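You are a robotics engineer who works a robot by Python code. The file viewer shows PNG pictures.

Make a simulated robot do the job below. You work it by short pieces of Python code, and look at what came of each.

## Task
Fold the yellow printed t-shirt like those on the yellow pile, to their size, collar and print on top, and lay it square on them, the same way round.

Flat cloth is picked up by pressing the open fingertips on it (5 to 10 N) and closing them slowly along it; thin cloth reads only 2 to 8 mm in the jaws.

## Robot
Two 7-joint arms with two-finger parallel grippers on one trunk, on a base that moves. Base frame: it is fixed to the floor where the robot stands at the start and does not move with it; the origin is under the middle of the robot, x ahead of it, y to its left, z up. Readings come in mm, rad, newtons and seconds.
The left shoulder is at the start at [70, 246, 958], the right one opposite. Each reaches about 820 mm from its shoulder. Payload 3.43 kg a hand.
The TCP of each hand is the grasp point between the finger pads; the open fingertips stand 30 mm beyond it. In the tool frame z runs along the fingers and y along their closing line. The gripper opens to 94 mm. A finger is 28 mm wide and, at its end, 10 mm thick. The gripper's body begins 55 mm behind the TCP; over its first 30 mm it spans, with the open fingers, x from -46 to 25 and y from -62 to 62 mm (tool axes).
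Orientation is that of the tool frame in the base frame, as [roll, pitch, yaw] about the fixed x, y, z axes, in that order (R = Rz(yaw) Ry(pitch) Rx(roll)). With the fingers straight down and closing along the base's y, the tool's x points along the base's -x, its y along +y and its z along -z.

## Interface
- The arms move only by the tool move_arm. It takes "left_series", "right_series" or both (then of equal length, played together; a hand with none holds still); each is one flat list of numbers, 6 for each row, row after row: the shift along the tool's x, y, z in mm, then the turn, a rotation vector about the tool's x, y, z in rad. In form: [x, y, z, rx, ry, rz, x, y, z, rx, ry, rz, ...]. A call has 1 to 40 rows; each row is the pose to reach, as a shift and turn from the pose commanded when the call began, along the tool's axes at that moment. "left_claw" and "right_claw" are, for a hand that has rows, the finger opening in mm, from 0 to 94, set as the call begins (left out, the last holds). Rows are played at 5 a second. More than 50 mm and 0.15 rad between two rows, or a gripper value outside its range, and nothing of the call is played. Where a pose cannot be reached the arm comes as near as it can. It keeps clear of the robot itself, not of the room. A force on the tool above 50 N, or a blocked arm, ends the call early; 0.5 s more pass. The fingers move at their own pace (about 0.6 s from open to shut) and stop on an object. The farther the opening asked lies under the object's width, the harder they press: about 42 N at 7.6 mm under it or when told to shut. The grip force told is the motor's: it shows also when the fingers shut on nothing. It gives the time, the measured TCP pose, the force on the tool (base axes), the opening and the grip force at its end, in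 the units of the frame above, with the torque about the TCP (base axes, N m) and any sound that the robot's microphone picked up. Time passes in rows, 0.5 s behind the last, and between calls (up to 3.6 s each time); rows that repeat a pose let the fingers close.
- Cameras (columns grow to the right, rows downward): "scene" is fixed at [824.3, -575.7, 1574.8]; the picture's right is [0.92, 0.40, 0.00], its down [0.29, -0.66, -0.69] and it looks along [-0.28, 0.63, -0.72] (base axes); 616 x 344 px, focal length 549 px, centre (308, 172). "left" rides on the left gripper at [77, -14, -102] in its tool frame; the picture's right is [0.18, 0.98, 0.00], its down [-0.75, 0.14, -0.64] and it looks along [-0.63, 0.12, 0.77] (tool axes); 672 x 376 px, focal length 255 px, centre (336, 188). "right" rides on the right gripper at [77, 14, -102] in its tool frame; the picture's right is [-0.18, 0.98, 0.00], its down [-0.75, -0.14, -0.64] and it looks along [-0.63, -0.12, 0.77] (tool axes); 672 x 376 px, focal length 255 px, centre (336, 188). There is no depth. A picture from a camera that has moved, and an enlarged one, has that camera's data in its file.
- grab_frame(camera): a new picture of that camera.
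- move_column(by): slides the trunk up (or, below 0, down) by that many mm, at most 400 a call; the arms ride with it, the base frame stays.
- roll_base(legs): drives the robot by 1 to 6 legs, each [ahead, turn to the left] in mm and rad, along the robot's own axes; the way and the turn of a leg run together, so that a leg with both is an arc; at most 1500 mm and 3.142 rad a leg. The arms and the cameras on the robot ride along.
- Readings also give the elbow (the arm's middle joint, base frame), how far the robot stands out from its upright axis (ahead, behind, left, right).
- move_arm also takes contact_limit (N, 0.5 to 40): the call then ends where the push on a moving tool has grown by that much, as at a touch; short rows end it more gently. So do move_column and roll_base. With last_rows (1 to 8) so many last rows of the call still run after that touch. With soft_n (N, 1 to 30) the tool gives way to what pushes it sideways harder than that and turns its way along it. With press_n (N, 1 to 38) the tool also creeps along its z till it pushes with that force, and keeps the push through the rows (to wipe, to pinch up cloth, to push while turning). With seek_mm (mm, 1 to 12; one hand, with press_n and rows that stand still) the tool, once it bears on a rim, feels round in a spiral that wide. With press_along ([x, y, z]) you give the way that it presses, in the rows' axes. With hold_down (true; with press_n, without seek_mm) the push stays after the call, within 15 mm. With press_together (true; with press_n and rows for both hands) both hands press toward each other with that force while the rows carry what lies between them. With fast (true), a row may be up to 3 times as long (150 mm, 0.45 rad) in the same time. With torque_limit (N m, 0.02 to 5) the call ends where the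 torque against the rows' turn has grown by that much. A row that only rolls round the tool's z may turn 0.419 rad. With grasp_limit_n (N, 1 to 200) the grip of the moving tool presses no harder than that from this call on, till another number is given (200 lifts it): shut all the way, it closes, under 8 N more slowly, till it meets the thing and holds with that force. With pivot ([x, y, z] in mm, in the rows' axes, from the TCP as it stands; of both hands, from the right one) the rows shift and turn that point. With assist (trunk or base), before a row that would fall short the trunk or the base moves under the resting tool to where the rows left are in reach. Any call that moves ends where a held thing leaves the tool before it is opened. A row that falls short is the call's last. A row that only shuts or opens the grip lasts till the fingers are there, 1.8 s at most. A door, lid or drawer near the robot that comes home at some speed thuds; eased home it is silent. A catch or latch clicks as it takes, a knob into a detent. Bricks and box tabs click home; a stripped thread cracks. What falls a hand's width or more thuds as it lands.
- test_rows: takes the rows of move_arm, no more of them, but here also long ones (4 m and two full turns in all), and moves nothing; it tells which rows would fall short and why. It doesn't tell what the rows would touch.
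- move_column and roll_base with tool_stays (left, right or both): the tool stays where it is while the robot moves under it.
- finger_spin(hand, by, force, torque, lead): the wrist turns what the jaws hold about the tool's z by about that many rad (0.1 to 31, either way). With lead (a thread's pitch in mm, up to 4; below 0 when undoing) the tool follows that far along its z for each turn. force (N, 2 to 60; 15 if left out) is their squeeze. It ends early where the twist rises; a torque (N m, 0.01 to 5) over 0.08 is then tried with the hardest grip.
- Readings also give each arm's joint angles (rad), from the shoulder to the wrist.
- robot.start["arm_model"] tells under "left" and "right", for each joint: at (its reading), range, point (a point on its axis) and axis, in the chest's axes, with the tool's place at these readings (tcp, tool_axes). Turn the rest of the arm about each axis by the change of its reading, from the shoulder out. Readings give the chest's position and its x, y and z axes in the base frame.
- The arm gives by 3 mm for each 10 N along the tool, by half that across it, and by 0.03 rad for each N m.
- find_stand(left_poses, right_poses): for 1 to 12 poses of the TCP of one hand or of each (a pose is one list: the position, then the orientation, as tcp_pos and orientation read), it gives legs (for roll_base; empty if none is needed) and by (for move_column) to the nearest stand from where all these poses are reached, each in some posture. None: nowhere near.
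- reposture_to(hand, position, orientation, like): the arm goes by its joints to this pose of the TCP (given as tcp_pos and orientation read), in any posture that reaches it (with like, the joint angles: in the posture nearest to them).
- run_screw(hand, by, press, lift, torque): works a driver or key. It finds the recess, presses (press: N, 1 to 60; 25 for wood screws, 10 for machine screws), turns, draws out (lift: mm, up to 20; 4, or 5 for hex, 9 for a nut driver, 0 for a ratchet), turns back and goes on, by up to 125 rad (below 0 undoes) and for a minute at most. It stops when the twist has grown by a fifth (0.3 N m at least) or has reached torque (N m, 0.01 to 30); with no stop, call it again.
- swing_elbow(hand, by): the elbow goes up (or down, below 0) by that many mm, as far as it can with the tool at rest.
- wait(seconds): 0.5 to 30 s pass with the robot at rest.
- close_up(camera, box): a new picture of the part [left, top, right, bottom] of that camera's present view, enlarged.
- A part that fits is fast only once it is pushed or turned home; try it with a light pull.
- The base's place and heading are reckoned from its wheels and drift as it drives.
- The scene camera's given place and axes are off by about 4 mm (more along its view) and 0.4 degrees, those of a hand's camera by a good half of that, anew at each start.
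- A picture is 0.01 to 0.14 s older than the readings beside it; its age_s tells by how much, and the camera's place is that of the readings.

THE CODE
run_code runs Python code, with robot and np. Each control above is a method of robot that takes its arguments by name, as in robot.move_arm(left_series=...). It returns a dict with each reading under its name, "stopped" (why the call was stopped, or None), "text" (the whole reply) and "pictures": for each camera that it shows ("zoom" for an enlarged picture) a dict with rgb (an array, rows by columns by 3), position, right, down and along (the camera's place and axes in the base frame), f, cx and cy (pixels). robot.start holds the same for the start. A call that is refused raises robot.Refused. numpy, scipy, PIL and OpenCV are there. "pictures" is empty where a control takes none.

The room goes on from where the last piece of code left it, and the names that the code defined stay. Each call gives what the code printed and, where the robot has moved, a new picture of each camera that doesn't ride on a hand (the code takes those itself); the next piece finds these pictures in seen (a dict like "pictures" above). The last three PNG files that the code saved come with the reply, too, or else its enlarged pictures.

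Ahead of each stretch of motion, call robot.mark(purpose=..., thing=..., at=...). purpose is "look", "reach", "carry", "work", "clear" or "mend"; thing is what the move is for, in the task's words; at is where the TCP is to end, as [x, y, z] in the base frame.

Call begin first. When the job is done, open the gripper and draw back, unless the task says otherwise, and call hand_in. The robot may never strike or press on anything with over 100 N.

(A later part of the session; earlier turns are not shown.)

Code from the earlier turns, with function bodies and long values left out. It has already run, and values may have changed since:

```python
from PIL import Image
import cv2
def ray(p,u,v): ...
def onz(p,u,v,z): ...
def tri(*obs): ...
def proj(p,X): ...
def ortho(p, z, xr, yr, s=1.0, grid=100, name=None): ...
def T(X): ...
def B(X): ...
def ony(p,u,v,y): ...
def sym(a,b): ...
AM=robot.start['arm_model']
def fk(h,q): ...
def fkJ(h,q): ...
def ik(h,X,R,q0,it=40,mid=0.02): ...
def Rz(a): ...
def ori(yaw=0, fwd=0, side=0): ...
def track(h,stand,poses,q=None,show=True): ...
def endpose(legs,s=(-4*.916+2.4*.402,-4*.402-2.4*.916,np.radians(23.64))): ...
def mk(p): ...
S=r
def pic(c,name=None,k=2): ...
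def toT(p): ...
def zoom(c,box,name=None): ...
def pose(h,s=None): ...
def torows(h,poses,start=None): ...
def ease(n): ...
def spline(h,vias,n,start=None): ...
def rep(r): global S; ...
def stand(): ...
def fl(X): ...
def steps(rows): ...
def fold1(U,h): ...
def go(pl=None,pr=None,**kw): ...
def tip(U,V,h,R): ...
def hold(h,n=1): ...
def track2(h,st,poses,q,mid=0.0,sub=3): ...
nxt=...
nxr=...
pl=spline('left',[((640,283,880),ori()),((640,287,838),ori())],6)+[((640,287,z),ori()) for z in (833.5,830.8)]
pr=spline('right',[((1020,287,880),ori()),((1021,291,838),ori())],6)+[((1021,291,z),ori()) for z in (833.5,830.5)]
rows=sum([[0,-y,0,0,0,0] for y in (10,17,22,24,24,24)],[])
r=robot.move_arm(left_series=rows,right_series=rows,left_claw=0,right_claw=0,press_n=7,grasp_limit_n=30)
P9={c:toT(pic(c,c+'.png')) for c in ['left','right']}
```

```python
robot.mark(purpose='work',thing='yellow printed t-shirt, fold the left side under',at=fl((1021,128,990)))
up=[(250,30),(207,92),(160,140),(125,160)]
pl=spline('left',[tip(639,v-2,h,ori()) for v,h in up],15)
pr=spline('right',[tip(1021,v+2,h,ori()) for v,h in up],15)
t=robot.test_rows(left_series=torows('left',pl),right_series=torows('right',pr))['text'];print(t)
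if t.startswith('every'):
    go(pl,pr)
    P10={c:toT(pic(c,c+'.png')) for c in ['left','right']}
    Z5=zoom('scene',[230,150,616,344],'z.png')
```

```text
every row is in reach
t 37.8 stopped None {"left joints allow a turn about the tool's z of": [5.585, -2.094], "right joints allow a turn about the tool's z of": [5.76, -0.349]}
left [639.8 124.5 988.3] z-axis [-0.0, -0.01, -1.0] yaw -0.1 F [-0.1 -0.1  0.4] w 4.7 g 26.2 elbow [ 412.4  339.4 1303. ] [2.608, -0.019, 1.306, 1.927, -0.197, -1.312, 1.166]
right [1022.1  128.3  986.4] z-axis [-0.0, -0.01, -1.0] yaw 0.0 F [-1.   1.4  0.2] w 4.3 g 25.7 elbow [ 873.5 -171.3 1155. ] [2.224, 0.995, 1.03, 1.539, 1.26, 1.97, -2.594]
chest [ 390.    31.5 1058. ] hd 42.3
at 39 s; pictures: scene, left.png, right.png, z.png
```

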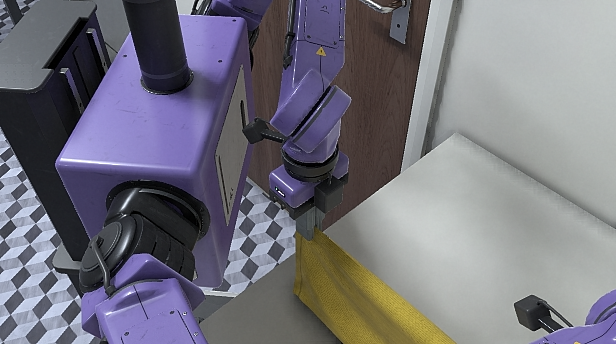

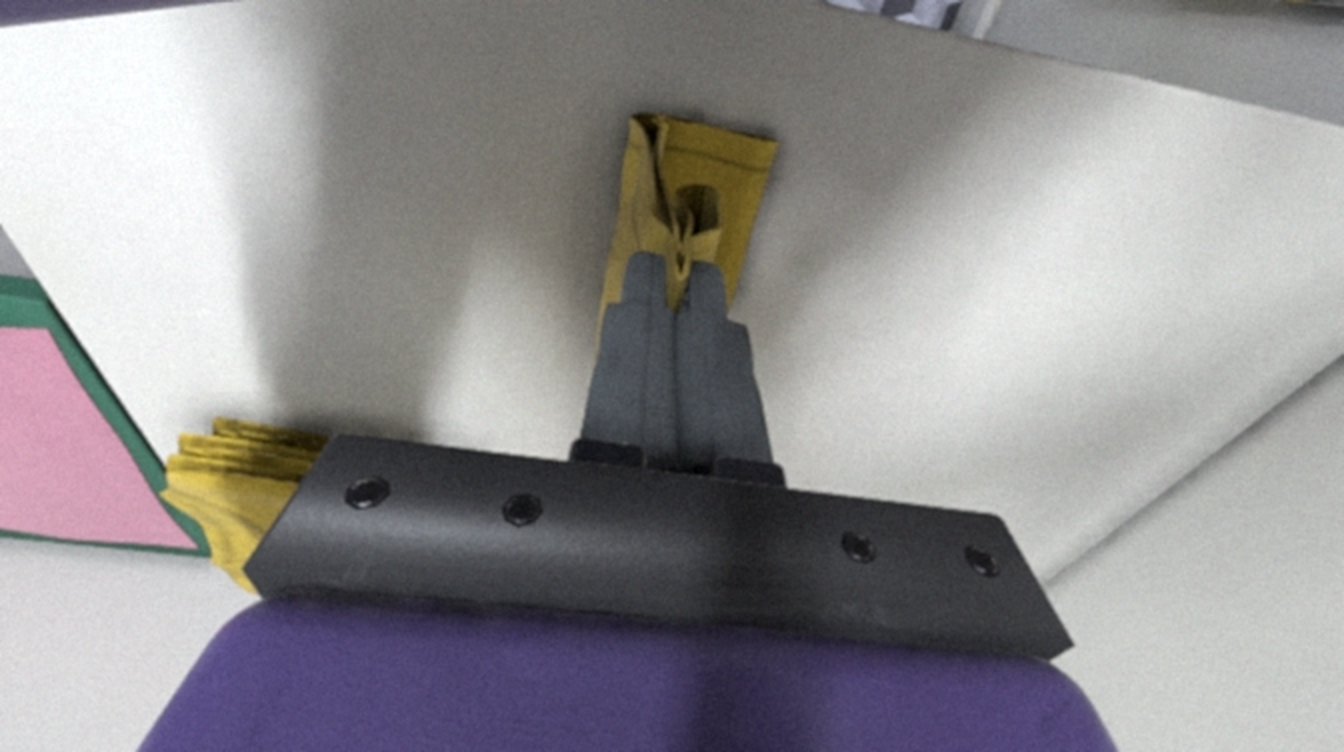

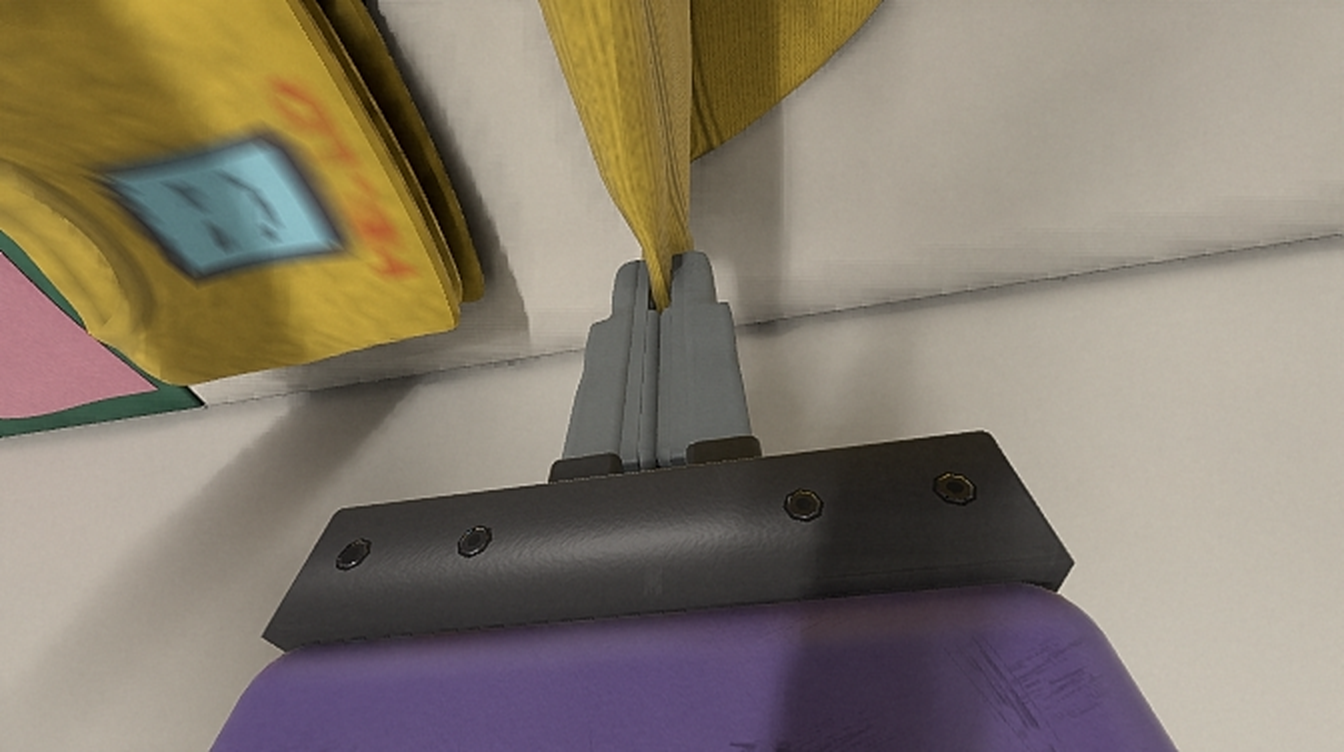

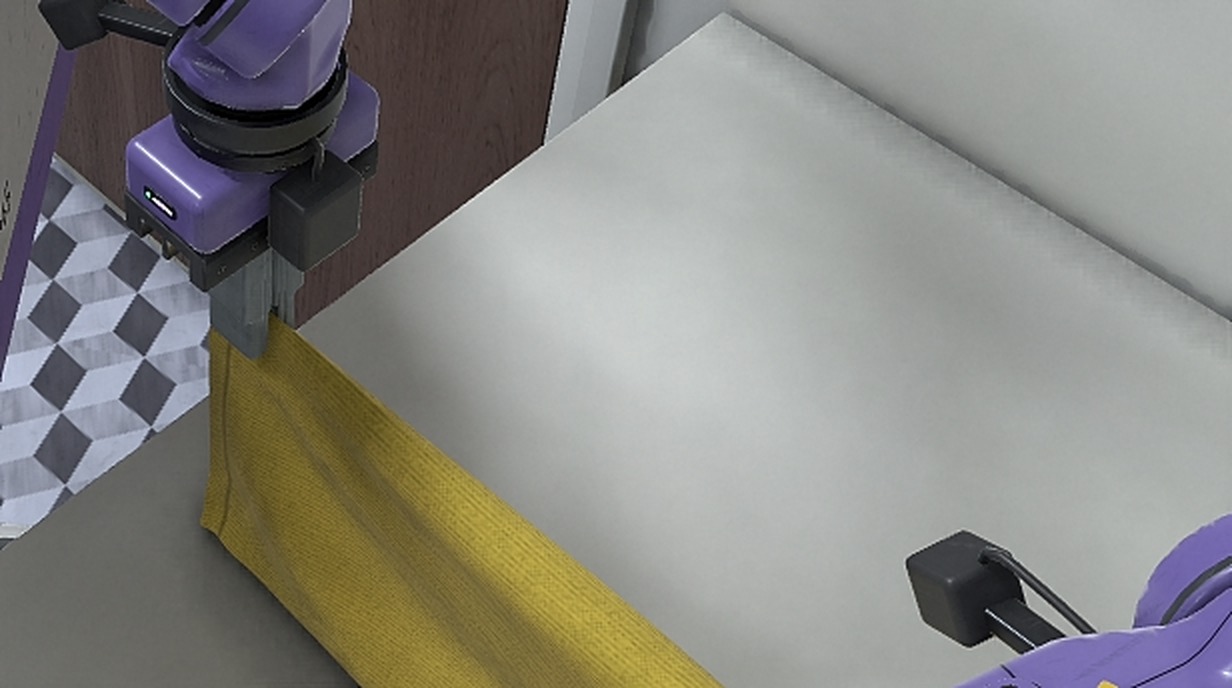

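```python
print(proj(P10['right'],[[960,140,810],[960,170,806],[1000,135,880]]))
Za=zoom('right',[270,0,450,100],'za.png');Zb=zoom('left',[270,40,450,170],'zb.png')
print(onz(P10['left'],388,70,802),onz(P10['left'],316,58,805))
```

```text
[[335.6  -3.2]
 [369.4 -11.3]
 [338.5  68.5]]
[628.8 178.4 802. ] [630.6 101.9 805. ]
at 39 s; pictures: za.png, zb.png
```

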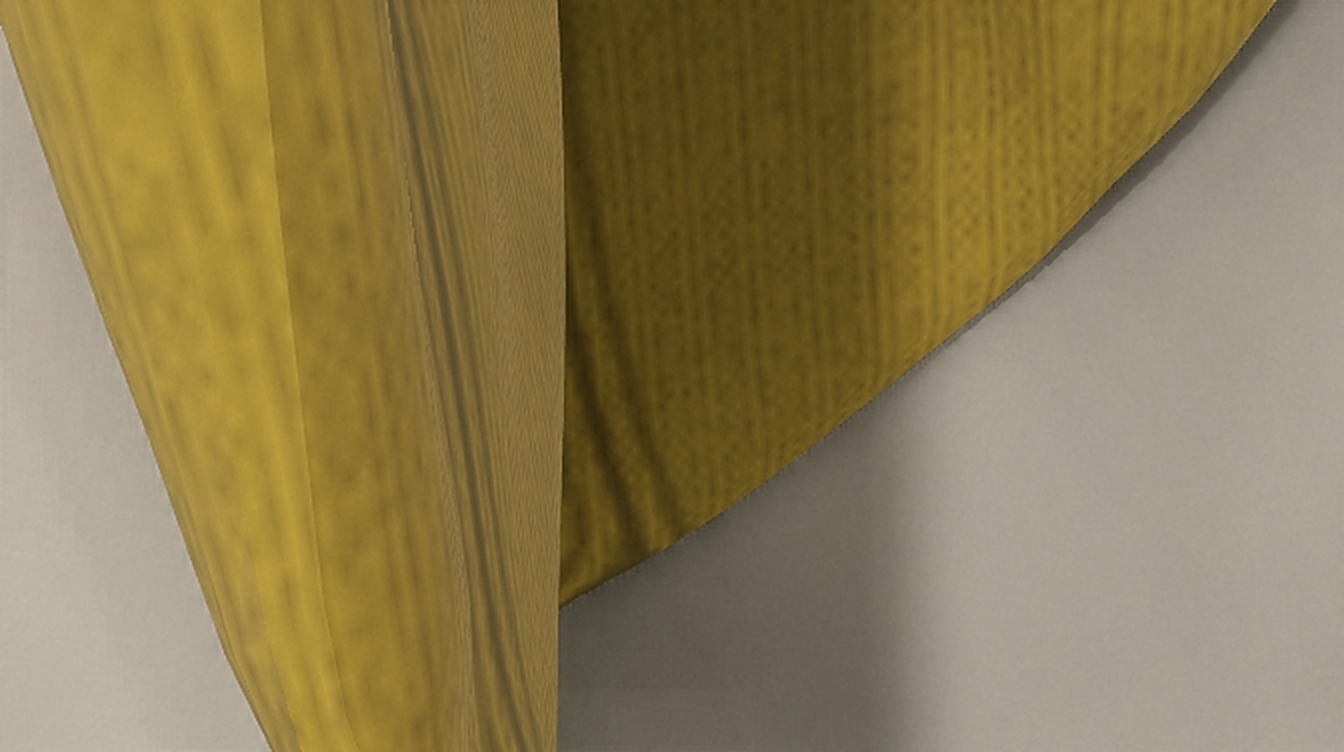

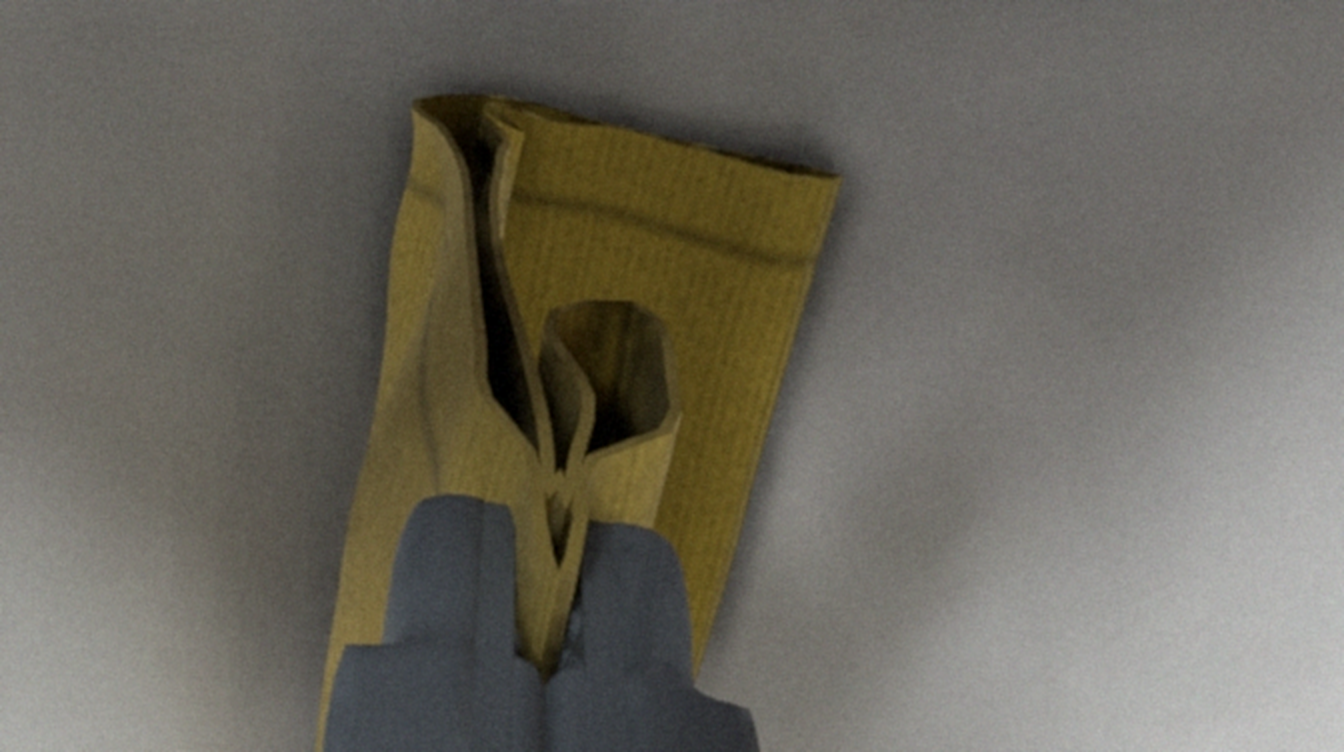

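```python
dn=[(137,140,-3),(184,93,-12),(230,46,-20),(258,19,-23),(266,12,-23)]
pl=spline('left',[tip(639.5,v-2,h,ori(0,0,a)) for v,h,a in dn],18)
pr=spline('right',[tip(1021,v+2,h,ori(0,0,a)) for v,h,a in dn],18)
t=robot.test_rows(left_series=torows('left',pl),right_series=torows('right',pr))['text'];print(t)
o=track2('left',stand(),pl,S['left_joint angles'],sub=1)[-1];print(o[2])
if t.startswith('every') and o[2][1]<520:
    robot.mark(purpose='work',thing='yellow printed t-shirt, fold the left side under',at=fl(pr[-1][0]))
    go(pl,pr)
    P11={c:toT(pic(c,c+'.png')) for c in ['left','right']}
    P11['scene']=toT(pic('scene'))
    Image.fromarray(np.hstack([ortho(P11[c],808,(570,1130),(50,400),1.3,50) for c in ('left','right','scene')])).save('o1.png')
```

```text
every row is in reach
[ 388.6  499.8 1180. ]
t 42.9 stopped None {"left joints allow a turn about the tool's z of": [4.712, -3.491], "right joints allow a turn about the tool's z of": [5.934, -0.175]}
left [639.2 275.5 840.3] z-axis [0.0, -0.38, -0.92] yaw 0.0 F [ 0.8 -2.1  1.4] w 4.7 g 25.4 elbow [ 389.   499.5 1181. ] [2.101, 0.435, 0.932, 2.053, -0.59, -0.972, 0.639]
right [1020.3  279.2  839.7] z-axis [0.0, -0.39, -0.92] yaw -0.2 F [-0.   0.1  0.2] w 4.3 g 25.6 elbow [ 831.1   82.  1071. ] [1.677, 0.126, 0.894, 0.532, 1.29, 2.098, -2.81]
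chest [ 389.9   31.4 1058.2] hd 42.3
at 45 s; pictures: scene, left.png, right.png, o1.png
```

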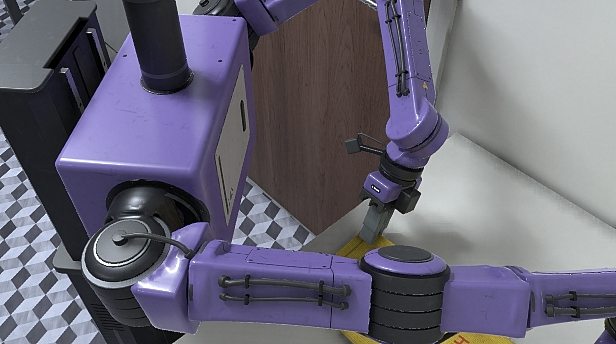

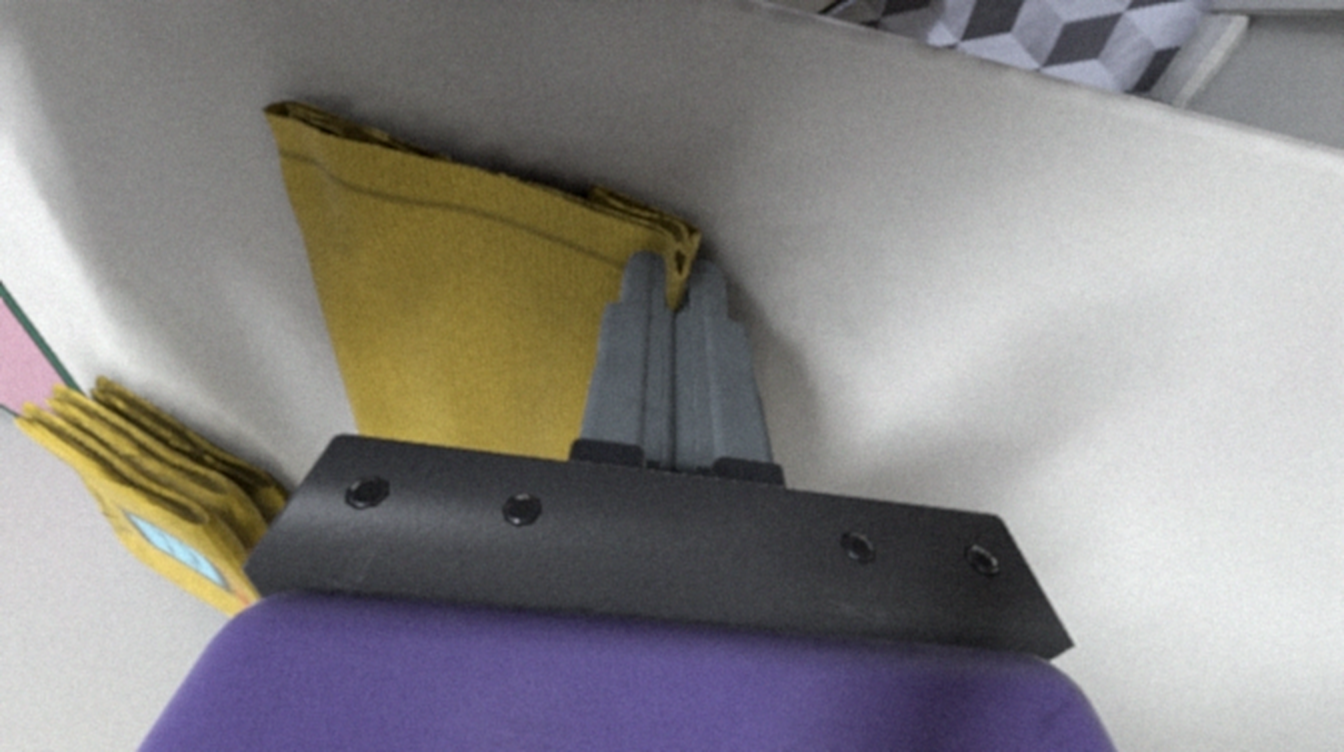

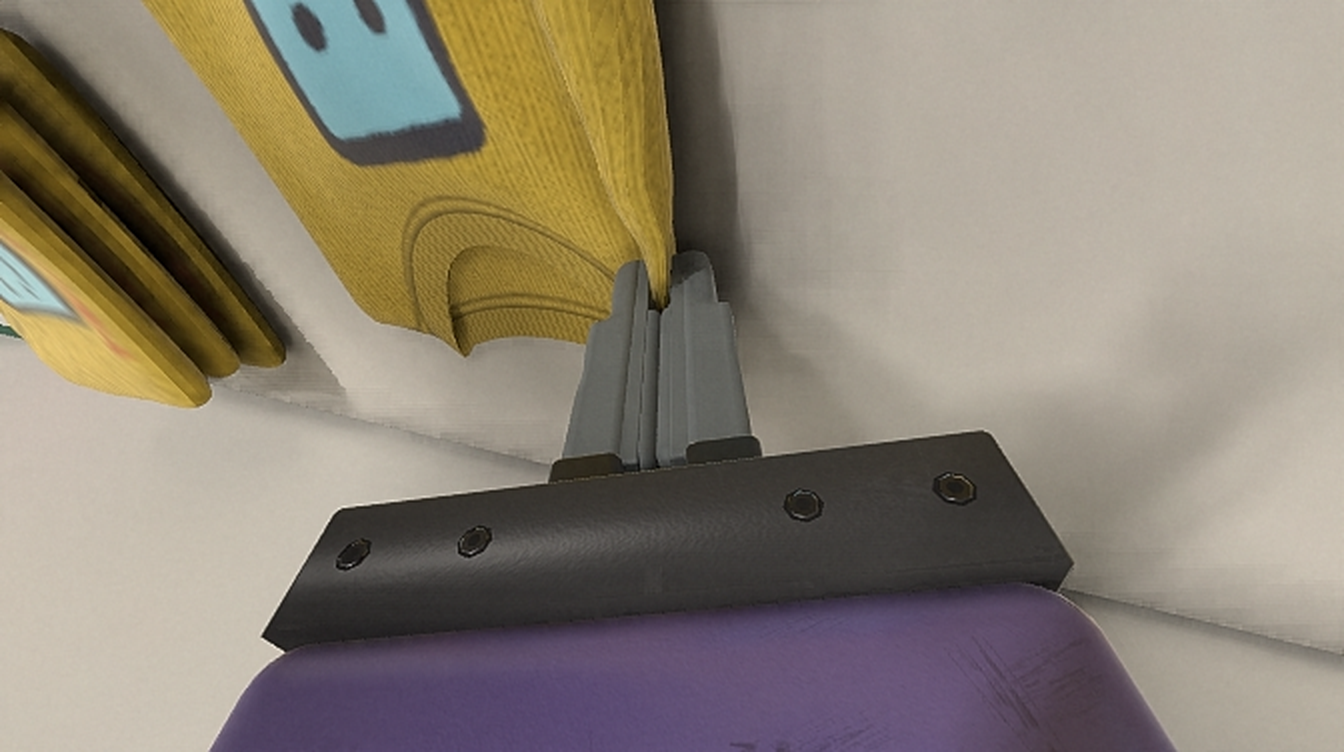

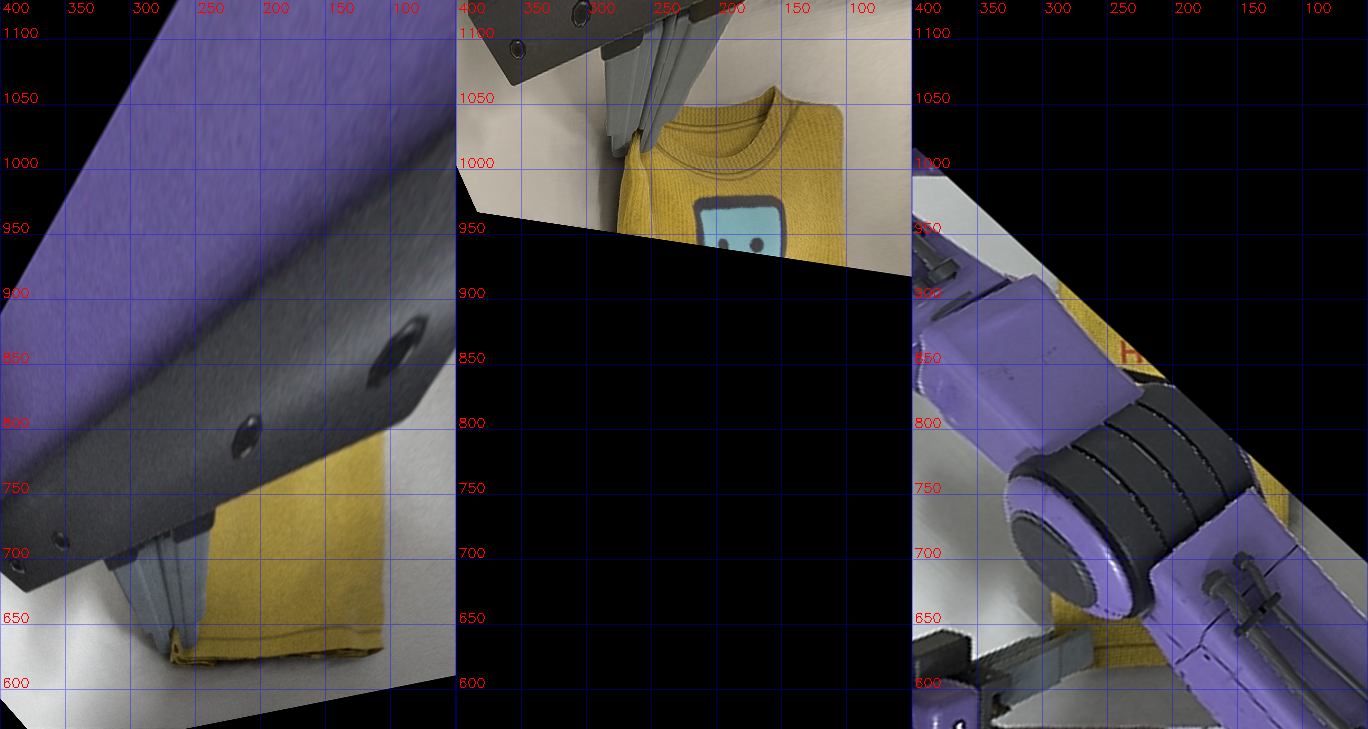

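```python
rng=np.random.default_rng(0)
def sols(h,st,X,R,n=60):
    U0,V0,hd,dz=st; C=np.array([U0,V0,958+dz]); Rc=Rz(hd); rg=np.array(AM[h]['range']);out=[]
    for i in range(n):
        q,e,pts=ik(h,Rc.T@(np.array(X,float)-C),Rc.T@R,rg[:,0]+rng.random(7)*(rg[:,1]-rg[:,0]),it=45,mid=0.0)
        if e<1: out.append((q,Rc@pts[3]+C))
    return sorted(out,key=lambda o:(np.sign(o[0][5]),-o[1][2]))
for q,e in sols('right',stand(),(846,132,835),ori(90,10)):
    if e[2]>1000: print(np.round(q,2).tolist(),e)
print()
for yaw in (0,90,-90):
    o=track2('right',stand(),[((846,132,930),ori(0)),((846,132,835),ori(yaw,0))],S['right_joint angles'],sub=10)[-1];print('R',yaw,np.round(o[0],2).tolist(),round(o[1],1),o[2])
    o=track2('left',stand(),[((846,268,930),ori(0)),((846,268,835),ori(yaw,0))],S['left_joint angles'],sub=10)[-1];print('L',yaw,np.round(o[0],2).tolist(),round(o[1],1),o[2])
```

```text
[2.73, 0.08, -0.01, 2.29, 0.31, -0.39, -0.97] [ 728.   -24.5 1311.1]
[2.73, -0.06, -0.05, 2.29, 0.69, -0.44, -1.28] [ 703.2    4.6 1310.9]
[2.73, 0.11, -0.0, 2.29, 0.19, -0.38, -0.87] [ 734.6  -32.5 1310.2]
[2.73, 0.28, 0.05, 2.29, -0.3, -0.41, -0.44] [ 762.9  -67.4 1301.6]
[2.69, 0.6, 0.17, 2.29, -0.87, -0.63, 0.12] [ 811.8 -131.8 1263.5]
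[2.65, 0.73, 0.23, 2.29, -0.99, -0.77, 0.25] [ 829.4 -157.  1238.7]
[2.63, 0.8, 0.27, 2.29, -1.03, -0.83, 0.3] [ 836.9 -168.3 1225.1]
[-0.77, 2.01, -2.55, 2.29, -1.17, -1.21, 0.49] [ 863.5 -214.6 1140.8]
[2.24, 1.2, 0.75, 2.29, -1.19, -1.3, 0.53] [ 866.4 -222.  1118.3]
[2.09, 1.24, 0.9, 2.29, -1.2, -1.37, 0.56] [ 867.7 -226.8 1100.1]
[2.73, 0.21, 0.03, 2.29, 2.84, 0.39, 2.33] [ 751.2  -52.8 1306.2]
[2.73, 0.21, 0.03, 2.29, 2.84, 0.39, 2.33] [ 751.2  -52.8 1306.2]
[2.73, 0.21, 0.03, 2.29, 2.84, 0.39, 2.33] [ 751.2  -52.8 1306.2]
[2.73, 0.27, 0.05, 2.29, 2.67, 0.41, 2.47] [ 760.9  -64.8 1302.5]
[2.69, -0.38, -0.16, 2.29, -2.2, 0.7, 1.17] [ 644.5   69.9 1289. ]
[2.69, -0.38, -0.16, 2.29, -2.2, 0.7, 1.17] [ 644.5   69.9 1289. ]
[2.69, -0.38, -0.16, 2.29, -2.2, 0.7, 1.17] [ 644.5   69.9 1289. ]
[2.69, -0.38, -0.16, 2.29, -2.2, 0.7, 1.17] [ 644.5   69.9 1289. ]
[-0.77, 2.01, -2.55, 2.29, 1.31, 1.21, 2.97] [ 863.5 -214.6 1140.8]
[2.34, 1.14, 0.62, 2.29, 1.29, 1.23, 2.97] [ 864.2 -216.2 1136.1]
[-0.83, 1.98, -2.49, 2.29, 1.27, 1.25, 2.96] [ 864.9 -218.1 1130.8]
[2.27, 1.18, 0.71, 2.29, 1.24, 1.28, 2.95] [ 865.8 -220.5 1123.2]
[-1.08, 1.89, -2.21, 2.29, 1.15, 1.39, 2.91] [ 867.9 -227.7 1096.3]
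[1.17, 1.3, 1.87, 2.29, 0.9, 1.68, 2.78] [ 864.3 -236.2 1025.1]
[1.0, 1.28, 2.04, 2.29, 0.85, 1.74, 2.74] [ 862.2 -236.1 1011.3]

R 0 [1.97, 1.13, 1.04, 2.2, 1.14, 1.59, -1.85] 0.0 [ 880.9 -193.  1101.9]
L 0 [1.93, -0.31, 0.93, 1.04, -0.44, -1.39, 0.73] 0.0 [ 540.6  352.  1136.7]
R 90 [2.37, 0.93, 0.59, 2.21, 1.43, 1.28, -2.98] 35.3 [ 866.2 -167.7 1175. ]
L 90 [2.04, -0.38, 0.74, 1.04, -0.2, -1.29, 2.17] 11.4 [ 540.3  330.5 1157.3]
R -90 [1.87, 1.15, 1.15, 2.2, 1.08, 1.65, -0.3] 0.0 [ 881.8 -195.6 1088.9]
L -90 [1.74, -0.21, 1.22, 1.04, -0.75, -1.58, -0.66] 0.0 [ 537.9  381.3 1095.3]
at 45 s; pictures: none, as the robot has not moved
```

```python
pl=hold('left',2)+spline('left',[tip(639.5,272,48,ori(0,0,-17)),tip(660,272,110,ori(15,0,-4)),tip(690,272,170,ori(40))],10)
pr=hold('right',2)+spline('right',[tip(1021,275,48,ori(0,0,-17)),tip(1005,250,120,ori(0,0,-4)),tip(950,170,200,ori())],10)
print(steps(torows('left',pl)),steps(torows('right',pr)))
t=robot.test_rows(left_series=torows('left',pl),right_series=torows('right',pr))['text'];print(t)
os_=track2('left',stand(),pl,S['left_joint angles'],sub=1);print(max(o[2][1] for o in os_))
if t.startswith('every'):
    robot.mark(purpose='clear',thing='yellow printed t-shirt, left fold',at=fl(pr[-1][0]))
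    go(pl,pr,left_claw=28,right_claw=28)
    P12={c:toT(pic(c,c+'.png')) for c in ['left','right']}
    P12['scene']=toT(pic('scene'))
    Image.fromarray(np.hstack([ortho(P12[c],810,(570,1130),(50,350),1.5,50) for c in ('left','right','scene')])).save('o1.png')
```

```text
(21.5, 0.125) (30.5, 0.092)
every row is in reach
499.0297263934638
t 48.6 stopped None {"left joints allow a turn about the tool's z of": [5.76, -1.92], "right joints allow a turn about the tool's z of": [5.934, -0.524]}
left [ 690.6  273.6 1000.1] z-axis [0.0, -0.01, -1.0] yaw 39.9 F [0.1 0.2 0.5] w 28.5 g 0.0 elbow [ 387.8  367.9 1304. ] [2.639, 0.098, 0.942, 1.805, -0.119, -1.347, 1.422]
right [ 950.8  169.7 1030. ] z-axis [0.0, -0.0, -1.0] yaw 0.1 F [ 0.1  1.  -0.8] w 28.2 g 0.2 elbow [ 866.8 -153.5 1180. ] [2.293, 0.904, 1.094, 1.651, 1.323, 2.033, -2.424]
chest [ 390.    31.6 1057.9] hd 42.3
at 49 s; pictures: scene, left.png, right.png, o1.png
```

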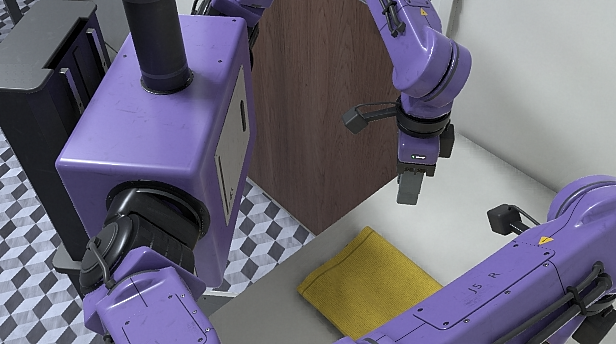

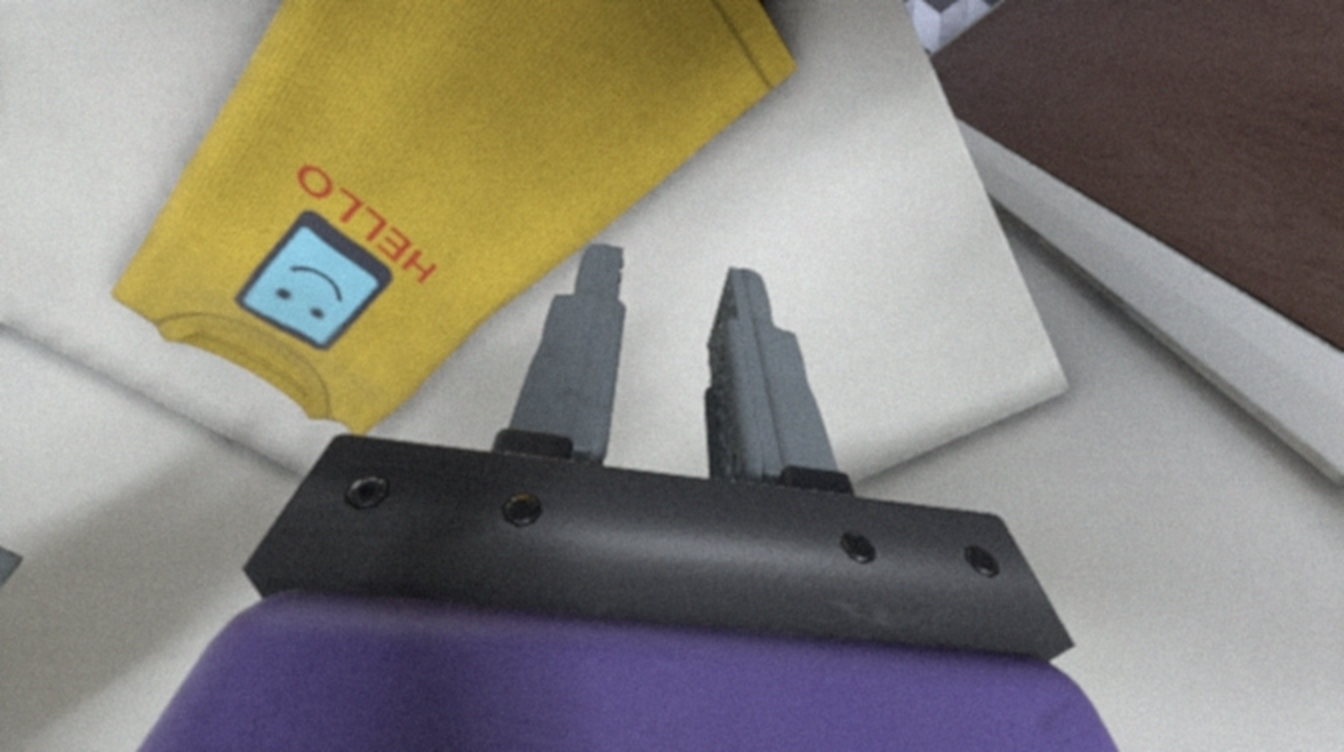

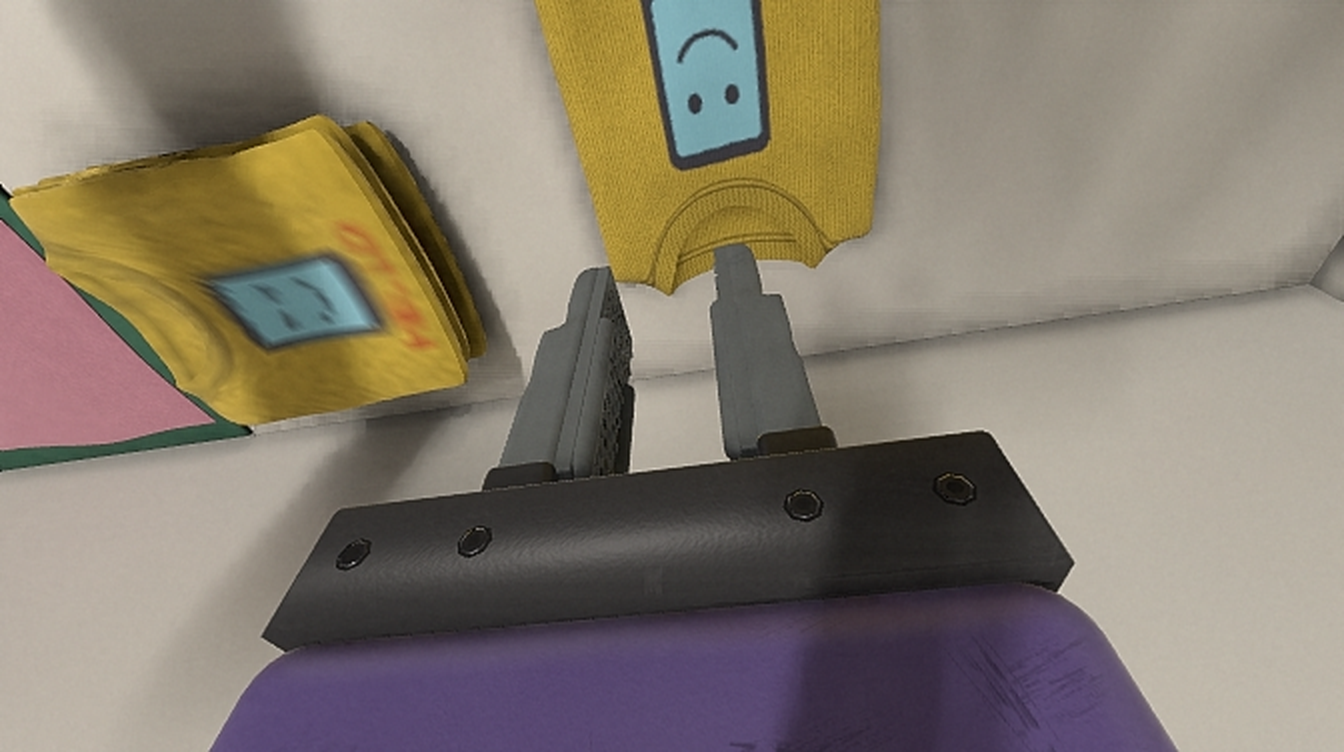

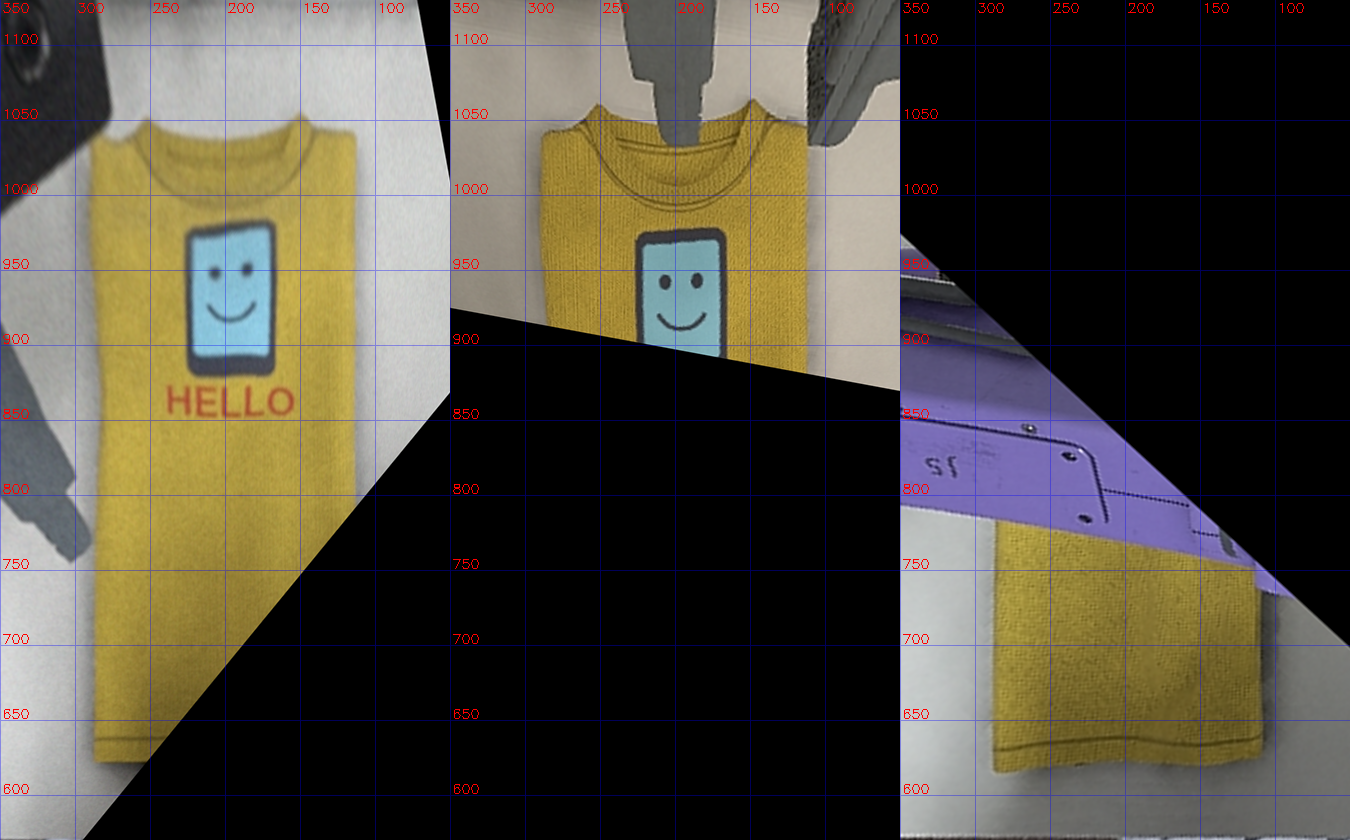

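```python
def trows(pl,pr): return robot.test_rows(left_series=torows('left',pl),right_series=torows('right',pr))['text']
# mutual room, tried through the long roll of the right wrist
for ll,lr in [(0,5),(0,10),(0,15),(0,20),(-5,10),(-5,15),(-8,12)]:
    pl=[pose('left')]*4+[tip(837,290,100,ori(90,ll)),tip(837,265,3,ori(90,ll))]
    pr=[tip(860,100,150,ori(-90)),tip(837,100,100,ori(-170)),tip(837,100,50,ori(140,lr)),tip(837,134,3,ori(95,lr)),tip(837,134,3,ori(90,lr)),tip(837,134,3,ori(90,lr))]
    print(ll,lr,trows(pl,pr))
```

```text
0 5 right hand would fall short: row 3, 4, 5, 6 (row 3: joint 7 at its end (1 is at the shoulder); short by 12.0 mm and 1.326 rad; another posture of the arm reaches the last pose; with assist the robot looks for a place from which the rows are in reach)
0 10 right hand would fall short: row 3, 4, 5, 6 (row 3: joint 7 at its end (1 is at the shoulder); short by 12.0 mm and 1.326 rad; another posture of the arm reaches the last pose; with assist the robot looks for a place from which the rows are in reach)
0 15 right hand would fall short: row 3, 4, 5, 6 (row 3: joint 1, 7 at its end (1 is at the shoulder); short by 13.0 mm and 1.361 rad; another posture of the arm reaches the last pose; with assist the robot looks for a place from which the rows are in reach)
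0 20 right hand would fall short: row 3, 4, 5, 6 (row 3: joint 7 at its end (1 is at the shoulder); short by 14.0 mm and 1.431 rad; another posture of the arm reaches the last pose; with assist the robot looks for a place from which the rows are in reach)
-5 10 right hand would fall short: row 3, 4, 5, 6 (row 3: joint 7 at its end (1 is at the shoulder); short by 12.0 mm and 1.326 rad; another posture of the arm reaches the last pose; with assist the robot looks for a place from which the rows are in reach)
-5 15 right hand would fall short: row 3, 4, 5, 6 (row 3: joint 1, 7 at its end (1 is at the shoulder); short by 13.0 mm and 1.361 rad; another posture of the arm reaches the last pose; with assist the robot looks for a place from which the rows are in reach)
-8 12 right hand would fall short: row 3, 4, 5, 6 (row 3: joint 1, 7 at its end (1 is at the shoulder); short by 12.0 mm and 1.344 rad; another posture of the arm reaches the last pose; with assist the robot looks for a place from which the rows are in reach)
at 49 s; pictures: scene
```

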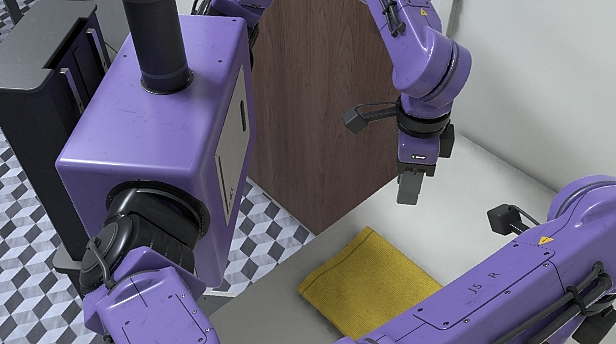

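```python
def unwrap(rows):
    a=np.array(rows).reshape(-1,6);prev=np.zeros(3)
    for i in range(len(a)):
        v=a[i,3:];n=np.linalg.norm(v)
        if n>1e-6:
            w=v*(n-2*np.pi)/n
            if np.linalg.norm(w-prev)<np.linalg.norm(v-prev): a[i,3:]=w
        prev=a[i,3:]
    return [float(x) for x in a.ravel()]
def trows(pl,pr): return robot.test_rows(left_series=unwrap(torows('left',pl)),right_series=unwrap(torows('right',pr)))['text']
for ll,lr in [(0,5),(0,10),(0,15),(0,20),(-5,10),(-5,15),(-8,12)]:
    pl=[pose('left')]*4+[tip(837,290,100,ori(90,ll)),tip(837,265,3,ori(90,ll))]
    pr=[tip(860,100,150,ori(-90)),tip(837,100,100,ori(-170)),tip(837,100,50,ori(140,lr)),tip(837,134,3,ori(95,lr)),tip(837,134,3,ori(90,lr)),tip(837,134,3,ori(90,lr))]
    print(ll,lr,trows(pl,pr))
```

```text
0 5 every row is in reach
0 10 every row is in reach
0 15 every row is in reach
0 20 every row is in reach
-5 10 every row is in reach
-5 15 every row is in reach
-8 12 every row is in reach
at 49 s; pictures: scene
```

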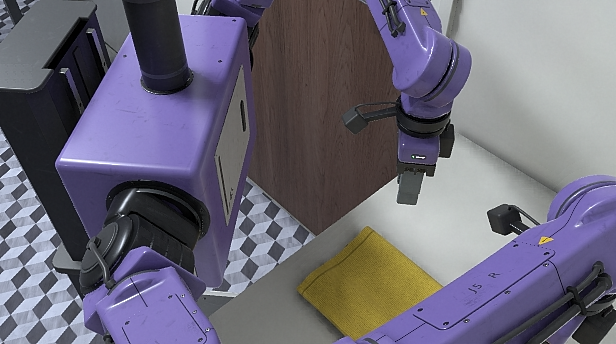

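```python
for vl in (250,230,200,160):
    pl=[pose('left')]*4+[tip(837,290,100,ori(90,0)),tip(837,vl,3,ori(90,0))]
    pr=[tip(860,100,150,ori(-90)),tip(837,100,100,ori(-170)),tip(837,100,50,ori(140,0)),tip(837,134,3,ori(95,0)),tip(837,134,3,ori(90,0)),tip(837,134,3,ori(90,0))]
    print(vl,trows(pl,pr))
Zh=zoom('scene',[320,30,520,215])
im=np.ascontiguousarray(cv2.resize(Zh['rgb'],None,fx=2.5,fy=2.5,interpolation=cv2.INTER_CUBIC))
X,R=pose('left')
def dr(a,b,c):
    p=proj(Zh,[X+R@np.array(a),X+R@np.array(b)])*2.5
    cv2.line(im,tuple(int(v) for v in p[0]),tuple(int(v) for v in p[1]),c,1)
dr((0,0,30),(0,0,-230),(255,0,0))
for z in (-55,-102,-150,-190):
    dr((-60,0,z),(110,0,z),(0,255,0))
    for x in (-60,-46,25,50,77,100): dr((x,0,z-3),(x,0,z+3),(255,255,0))
Image.fromarray(im).save('o1.png')
```

```text
250 left hand would fall short: row 6 (row 6: the arm would meet the robot's body; short by 82.0 mm and 0.0 rad; another posture of the arm reaches the last pose; with assist the robot looks for a place from which the rows are in reach)
230 left hand would fall short: row 6 (row 6: the arm would meet the robot's body; short by 96.0 mm and 0.0 rad; another posture of the arm reaches the last pose; with assist the robot looks for a place from which the rows are in reach)
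200 left hand would fall short: row 6 (row 6: the arm would meet the robot's body; short by 119.0 mm and 0.0 rad; another posture of the arm reaches the last pose; with assist the robot looks for a place from which the rows are in reach)
160 left hand would fall short: row 6 (row 6: the arm would meet the robot's body; short by 150.0 mm and 0.0 rad; another posture of the arm reaches the last pose; with assist the robot looks for a place from which the rows are in reach)
at 49 s; pictures: scene, o1.png
```

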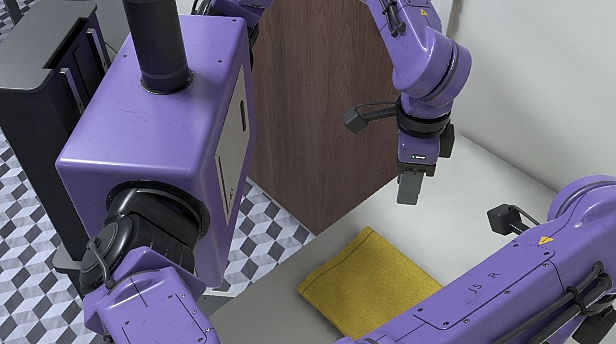

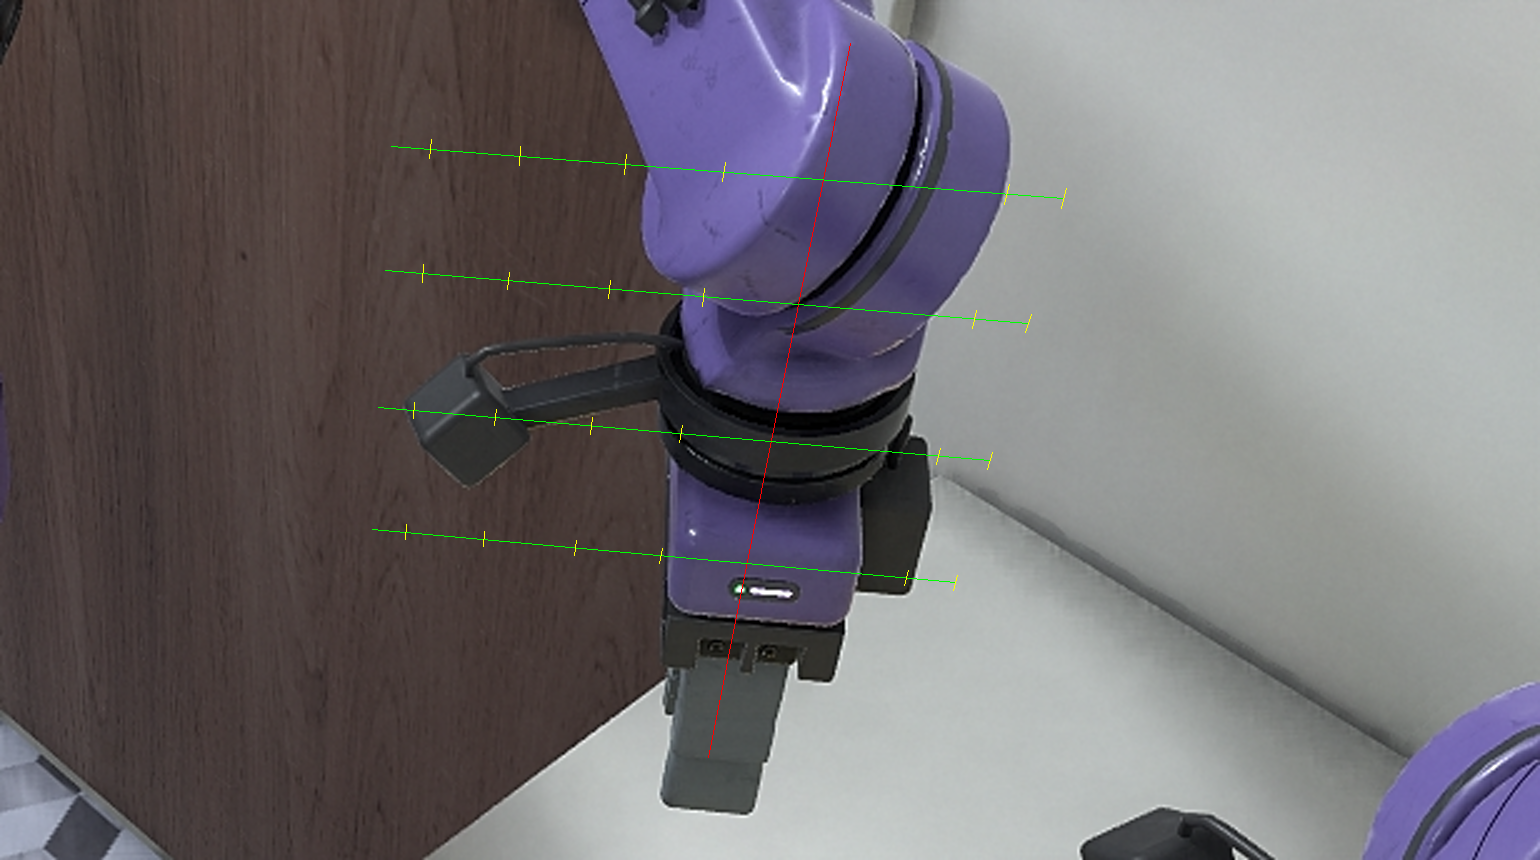

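```python
st=stand();C=np.array([st[0],st[1],958+st[3]]);Rc=Rz(st[2])
q0=np.array(S['right_joint angles'])
Xh,Rh=tip(850,110,170,ori(90,12))
for like in ([2.6,0.85,0.35,2.25,-1.05,-0.95,0.3],[2.4,1.1,0.8,2.2,-1.0,-1.4,0.4],[2.3,1.2,1.1,2.2,-0.9,-1.7,0.4]):
    q1,e,pts=ik('right',Rc.T@(Xh-C),Rc.T@Rh,like,mid=0)
    print(np.round(q1,2).tolist(),round(e,1),'elbow',Rc@pts[3]+C)
    for s in np.linspace(0,1,7):
        x,r,pts,_=fkJ('right',q0+(q1-q0)*s)
        print('   tip',Rc@(x+30*r[:,2])+C,'cam',Rc@(x+r@[95,14,-105])+C,'wrist',Rc@pts[5]+C)
```

```text
[2.95, 1.23, 0.54, 2.26, -0.6, -1.66, 0.5] 0.0 elbow [ 821.9 -269.6 1163.3]
   tip [ 950.6  170.1 1000.4] cam [ 855.6  184.1 1135.4] wrist [ 950.6  170.2 1220.4]
   tip [1069.1  221.3 1060.3] cam [ 911.5  209.3 1110. ] wrist [ 936.7  149.8 1220.8]
   tip [1072.6  283.2 1170.8] cam [ 919.9  228.9 1136.5] wrist [ 922.1  129.9 1218. ]
   tip [ 966.1  322.4 1223.6] cam [ 869.1  213.4 1145.2] wrist [ 906.5  110.9 1212.5]
   tip [ 839.5  304.7 1168.9] cam [ 820.6  150.  1112.7] wrist [ 889.5   93.5 1204.9]
   tip [ 791.1  223.5 1051.2] cam [ 816.5   62.4 1080.4] wrist [ 870.7   77.9 1195.6]
   tip [850. 110. 970.] cam [ 836.   -11.  1082.3] wrist [ 850.1   64.3 1185.2]
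[2.72, 1.31, 0.79, 2.26, -0.61, -1.78, 0.59] 0.0 elbow [ 834.8 -267.5 1136. ]
   tip [ 950.6  170.1 1000.4] cam [ 855.6  184.1 1135.4] wrist [ 950.6  170.2 1220.4]
   tip [1068.1  227.5 1059.1] cam [ 911.2  212.3 1110.1] wrist [ 938.1  149.4 1218.5]
   tip [1066.7  291.6 1172.1] cam [ 915.3  233.  1139.2] wrist [ 924.   129.6 1214.6]
   tip [ 952.4  325.8 1228. ] cam [ 859.7  213.5 1149. ] wrist [ 908.2  111.1 1208.9]
   tip [ 821.4  300.7 1172.6] cam [ 811.8  145.7 1115. ] wrist [ 890.7   94.  1201.9]
   tip [ 778.4  217.8 1051.3] cam [ 812.9   58.6 1081.4] wrist [ 871.3   78.4 1193.9]
   tip [850. 110. 970.] cam [ 836.   -11.  1082.3] wrist [ 850.1   64.3 1185.2]
[2.44, 1.36, 1.09, 2.26, -0.62, -1.87, 0.66] 0.0 elbow [ 843.2 -264.1 1115.4]
   tip [ 950.6  170.1 1000.4] cam [ 855.6  184.1 1135.4] wrist [ 950.6  170.2 1220.4]
   tip [1064.3  236.  1056.2] cam [ 908.4  216.9 1109.1] wrist [ 938.   151.5 1215.3]
   tip [1057.5  303.2 1170.7] cam [ 907.8  239.4 1140. ] wrist [ 923.6  133.2 1210. ]
   tip [ 936.9  331.7 1230.6] cam [ 848.6  216.  1151.3] wrist [ 907.5  115.2 1204.3]
   tip [ 803.3  298.8 1175.9] cam [ 802.6  144.1 1116.5] wrist [ 889.8   97.8 1198.3]
   tip [ 766.3  214.3 1051.6] cam [ 809.2   57.2 1081.8] wrist [ 870.6   80.8 1191.9]
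   tip [850. 110. 970.] cam [ 836.   -11.  1082.3] wrist [ 850.1   64.3 1185.2]
at 49 s; pictures: none, as the robot has not moved
```

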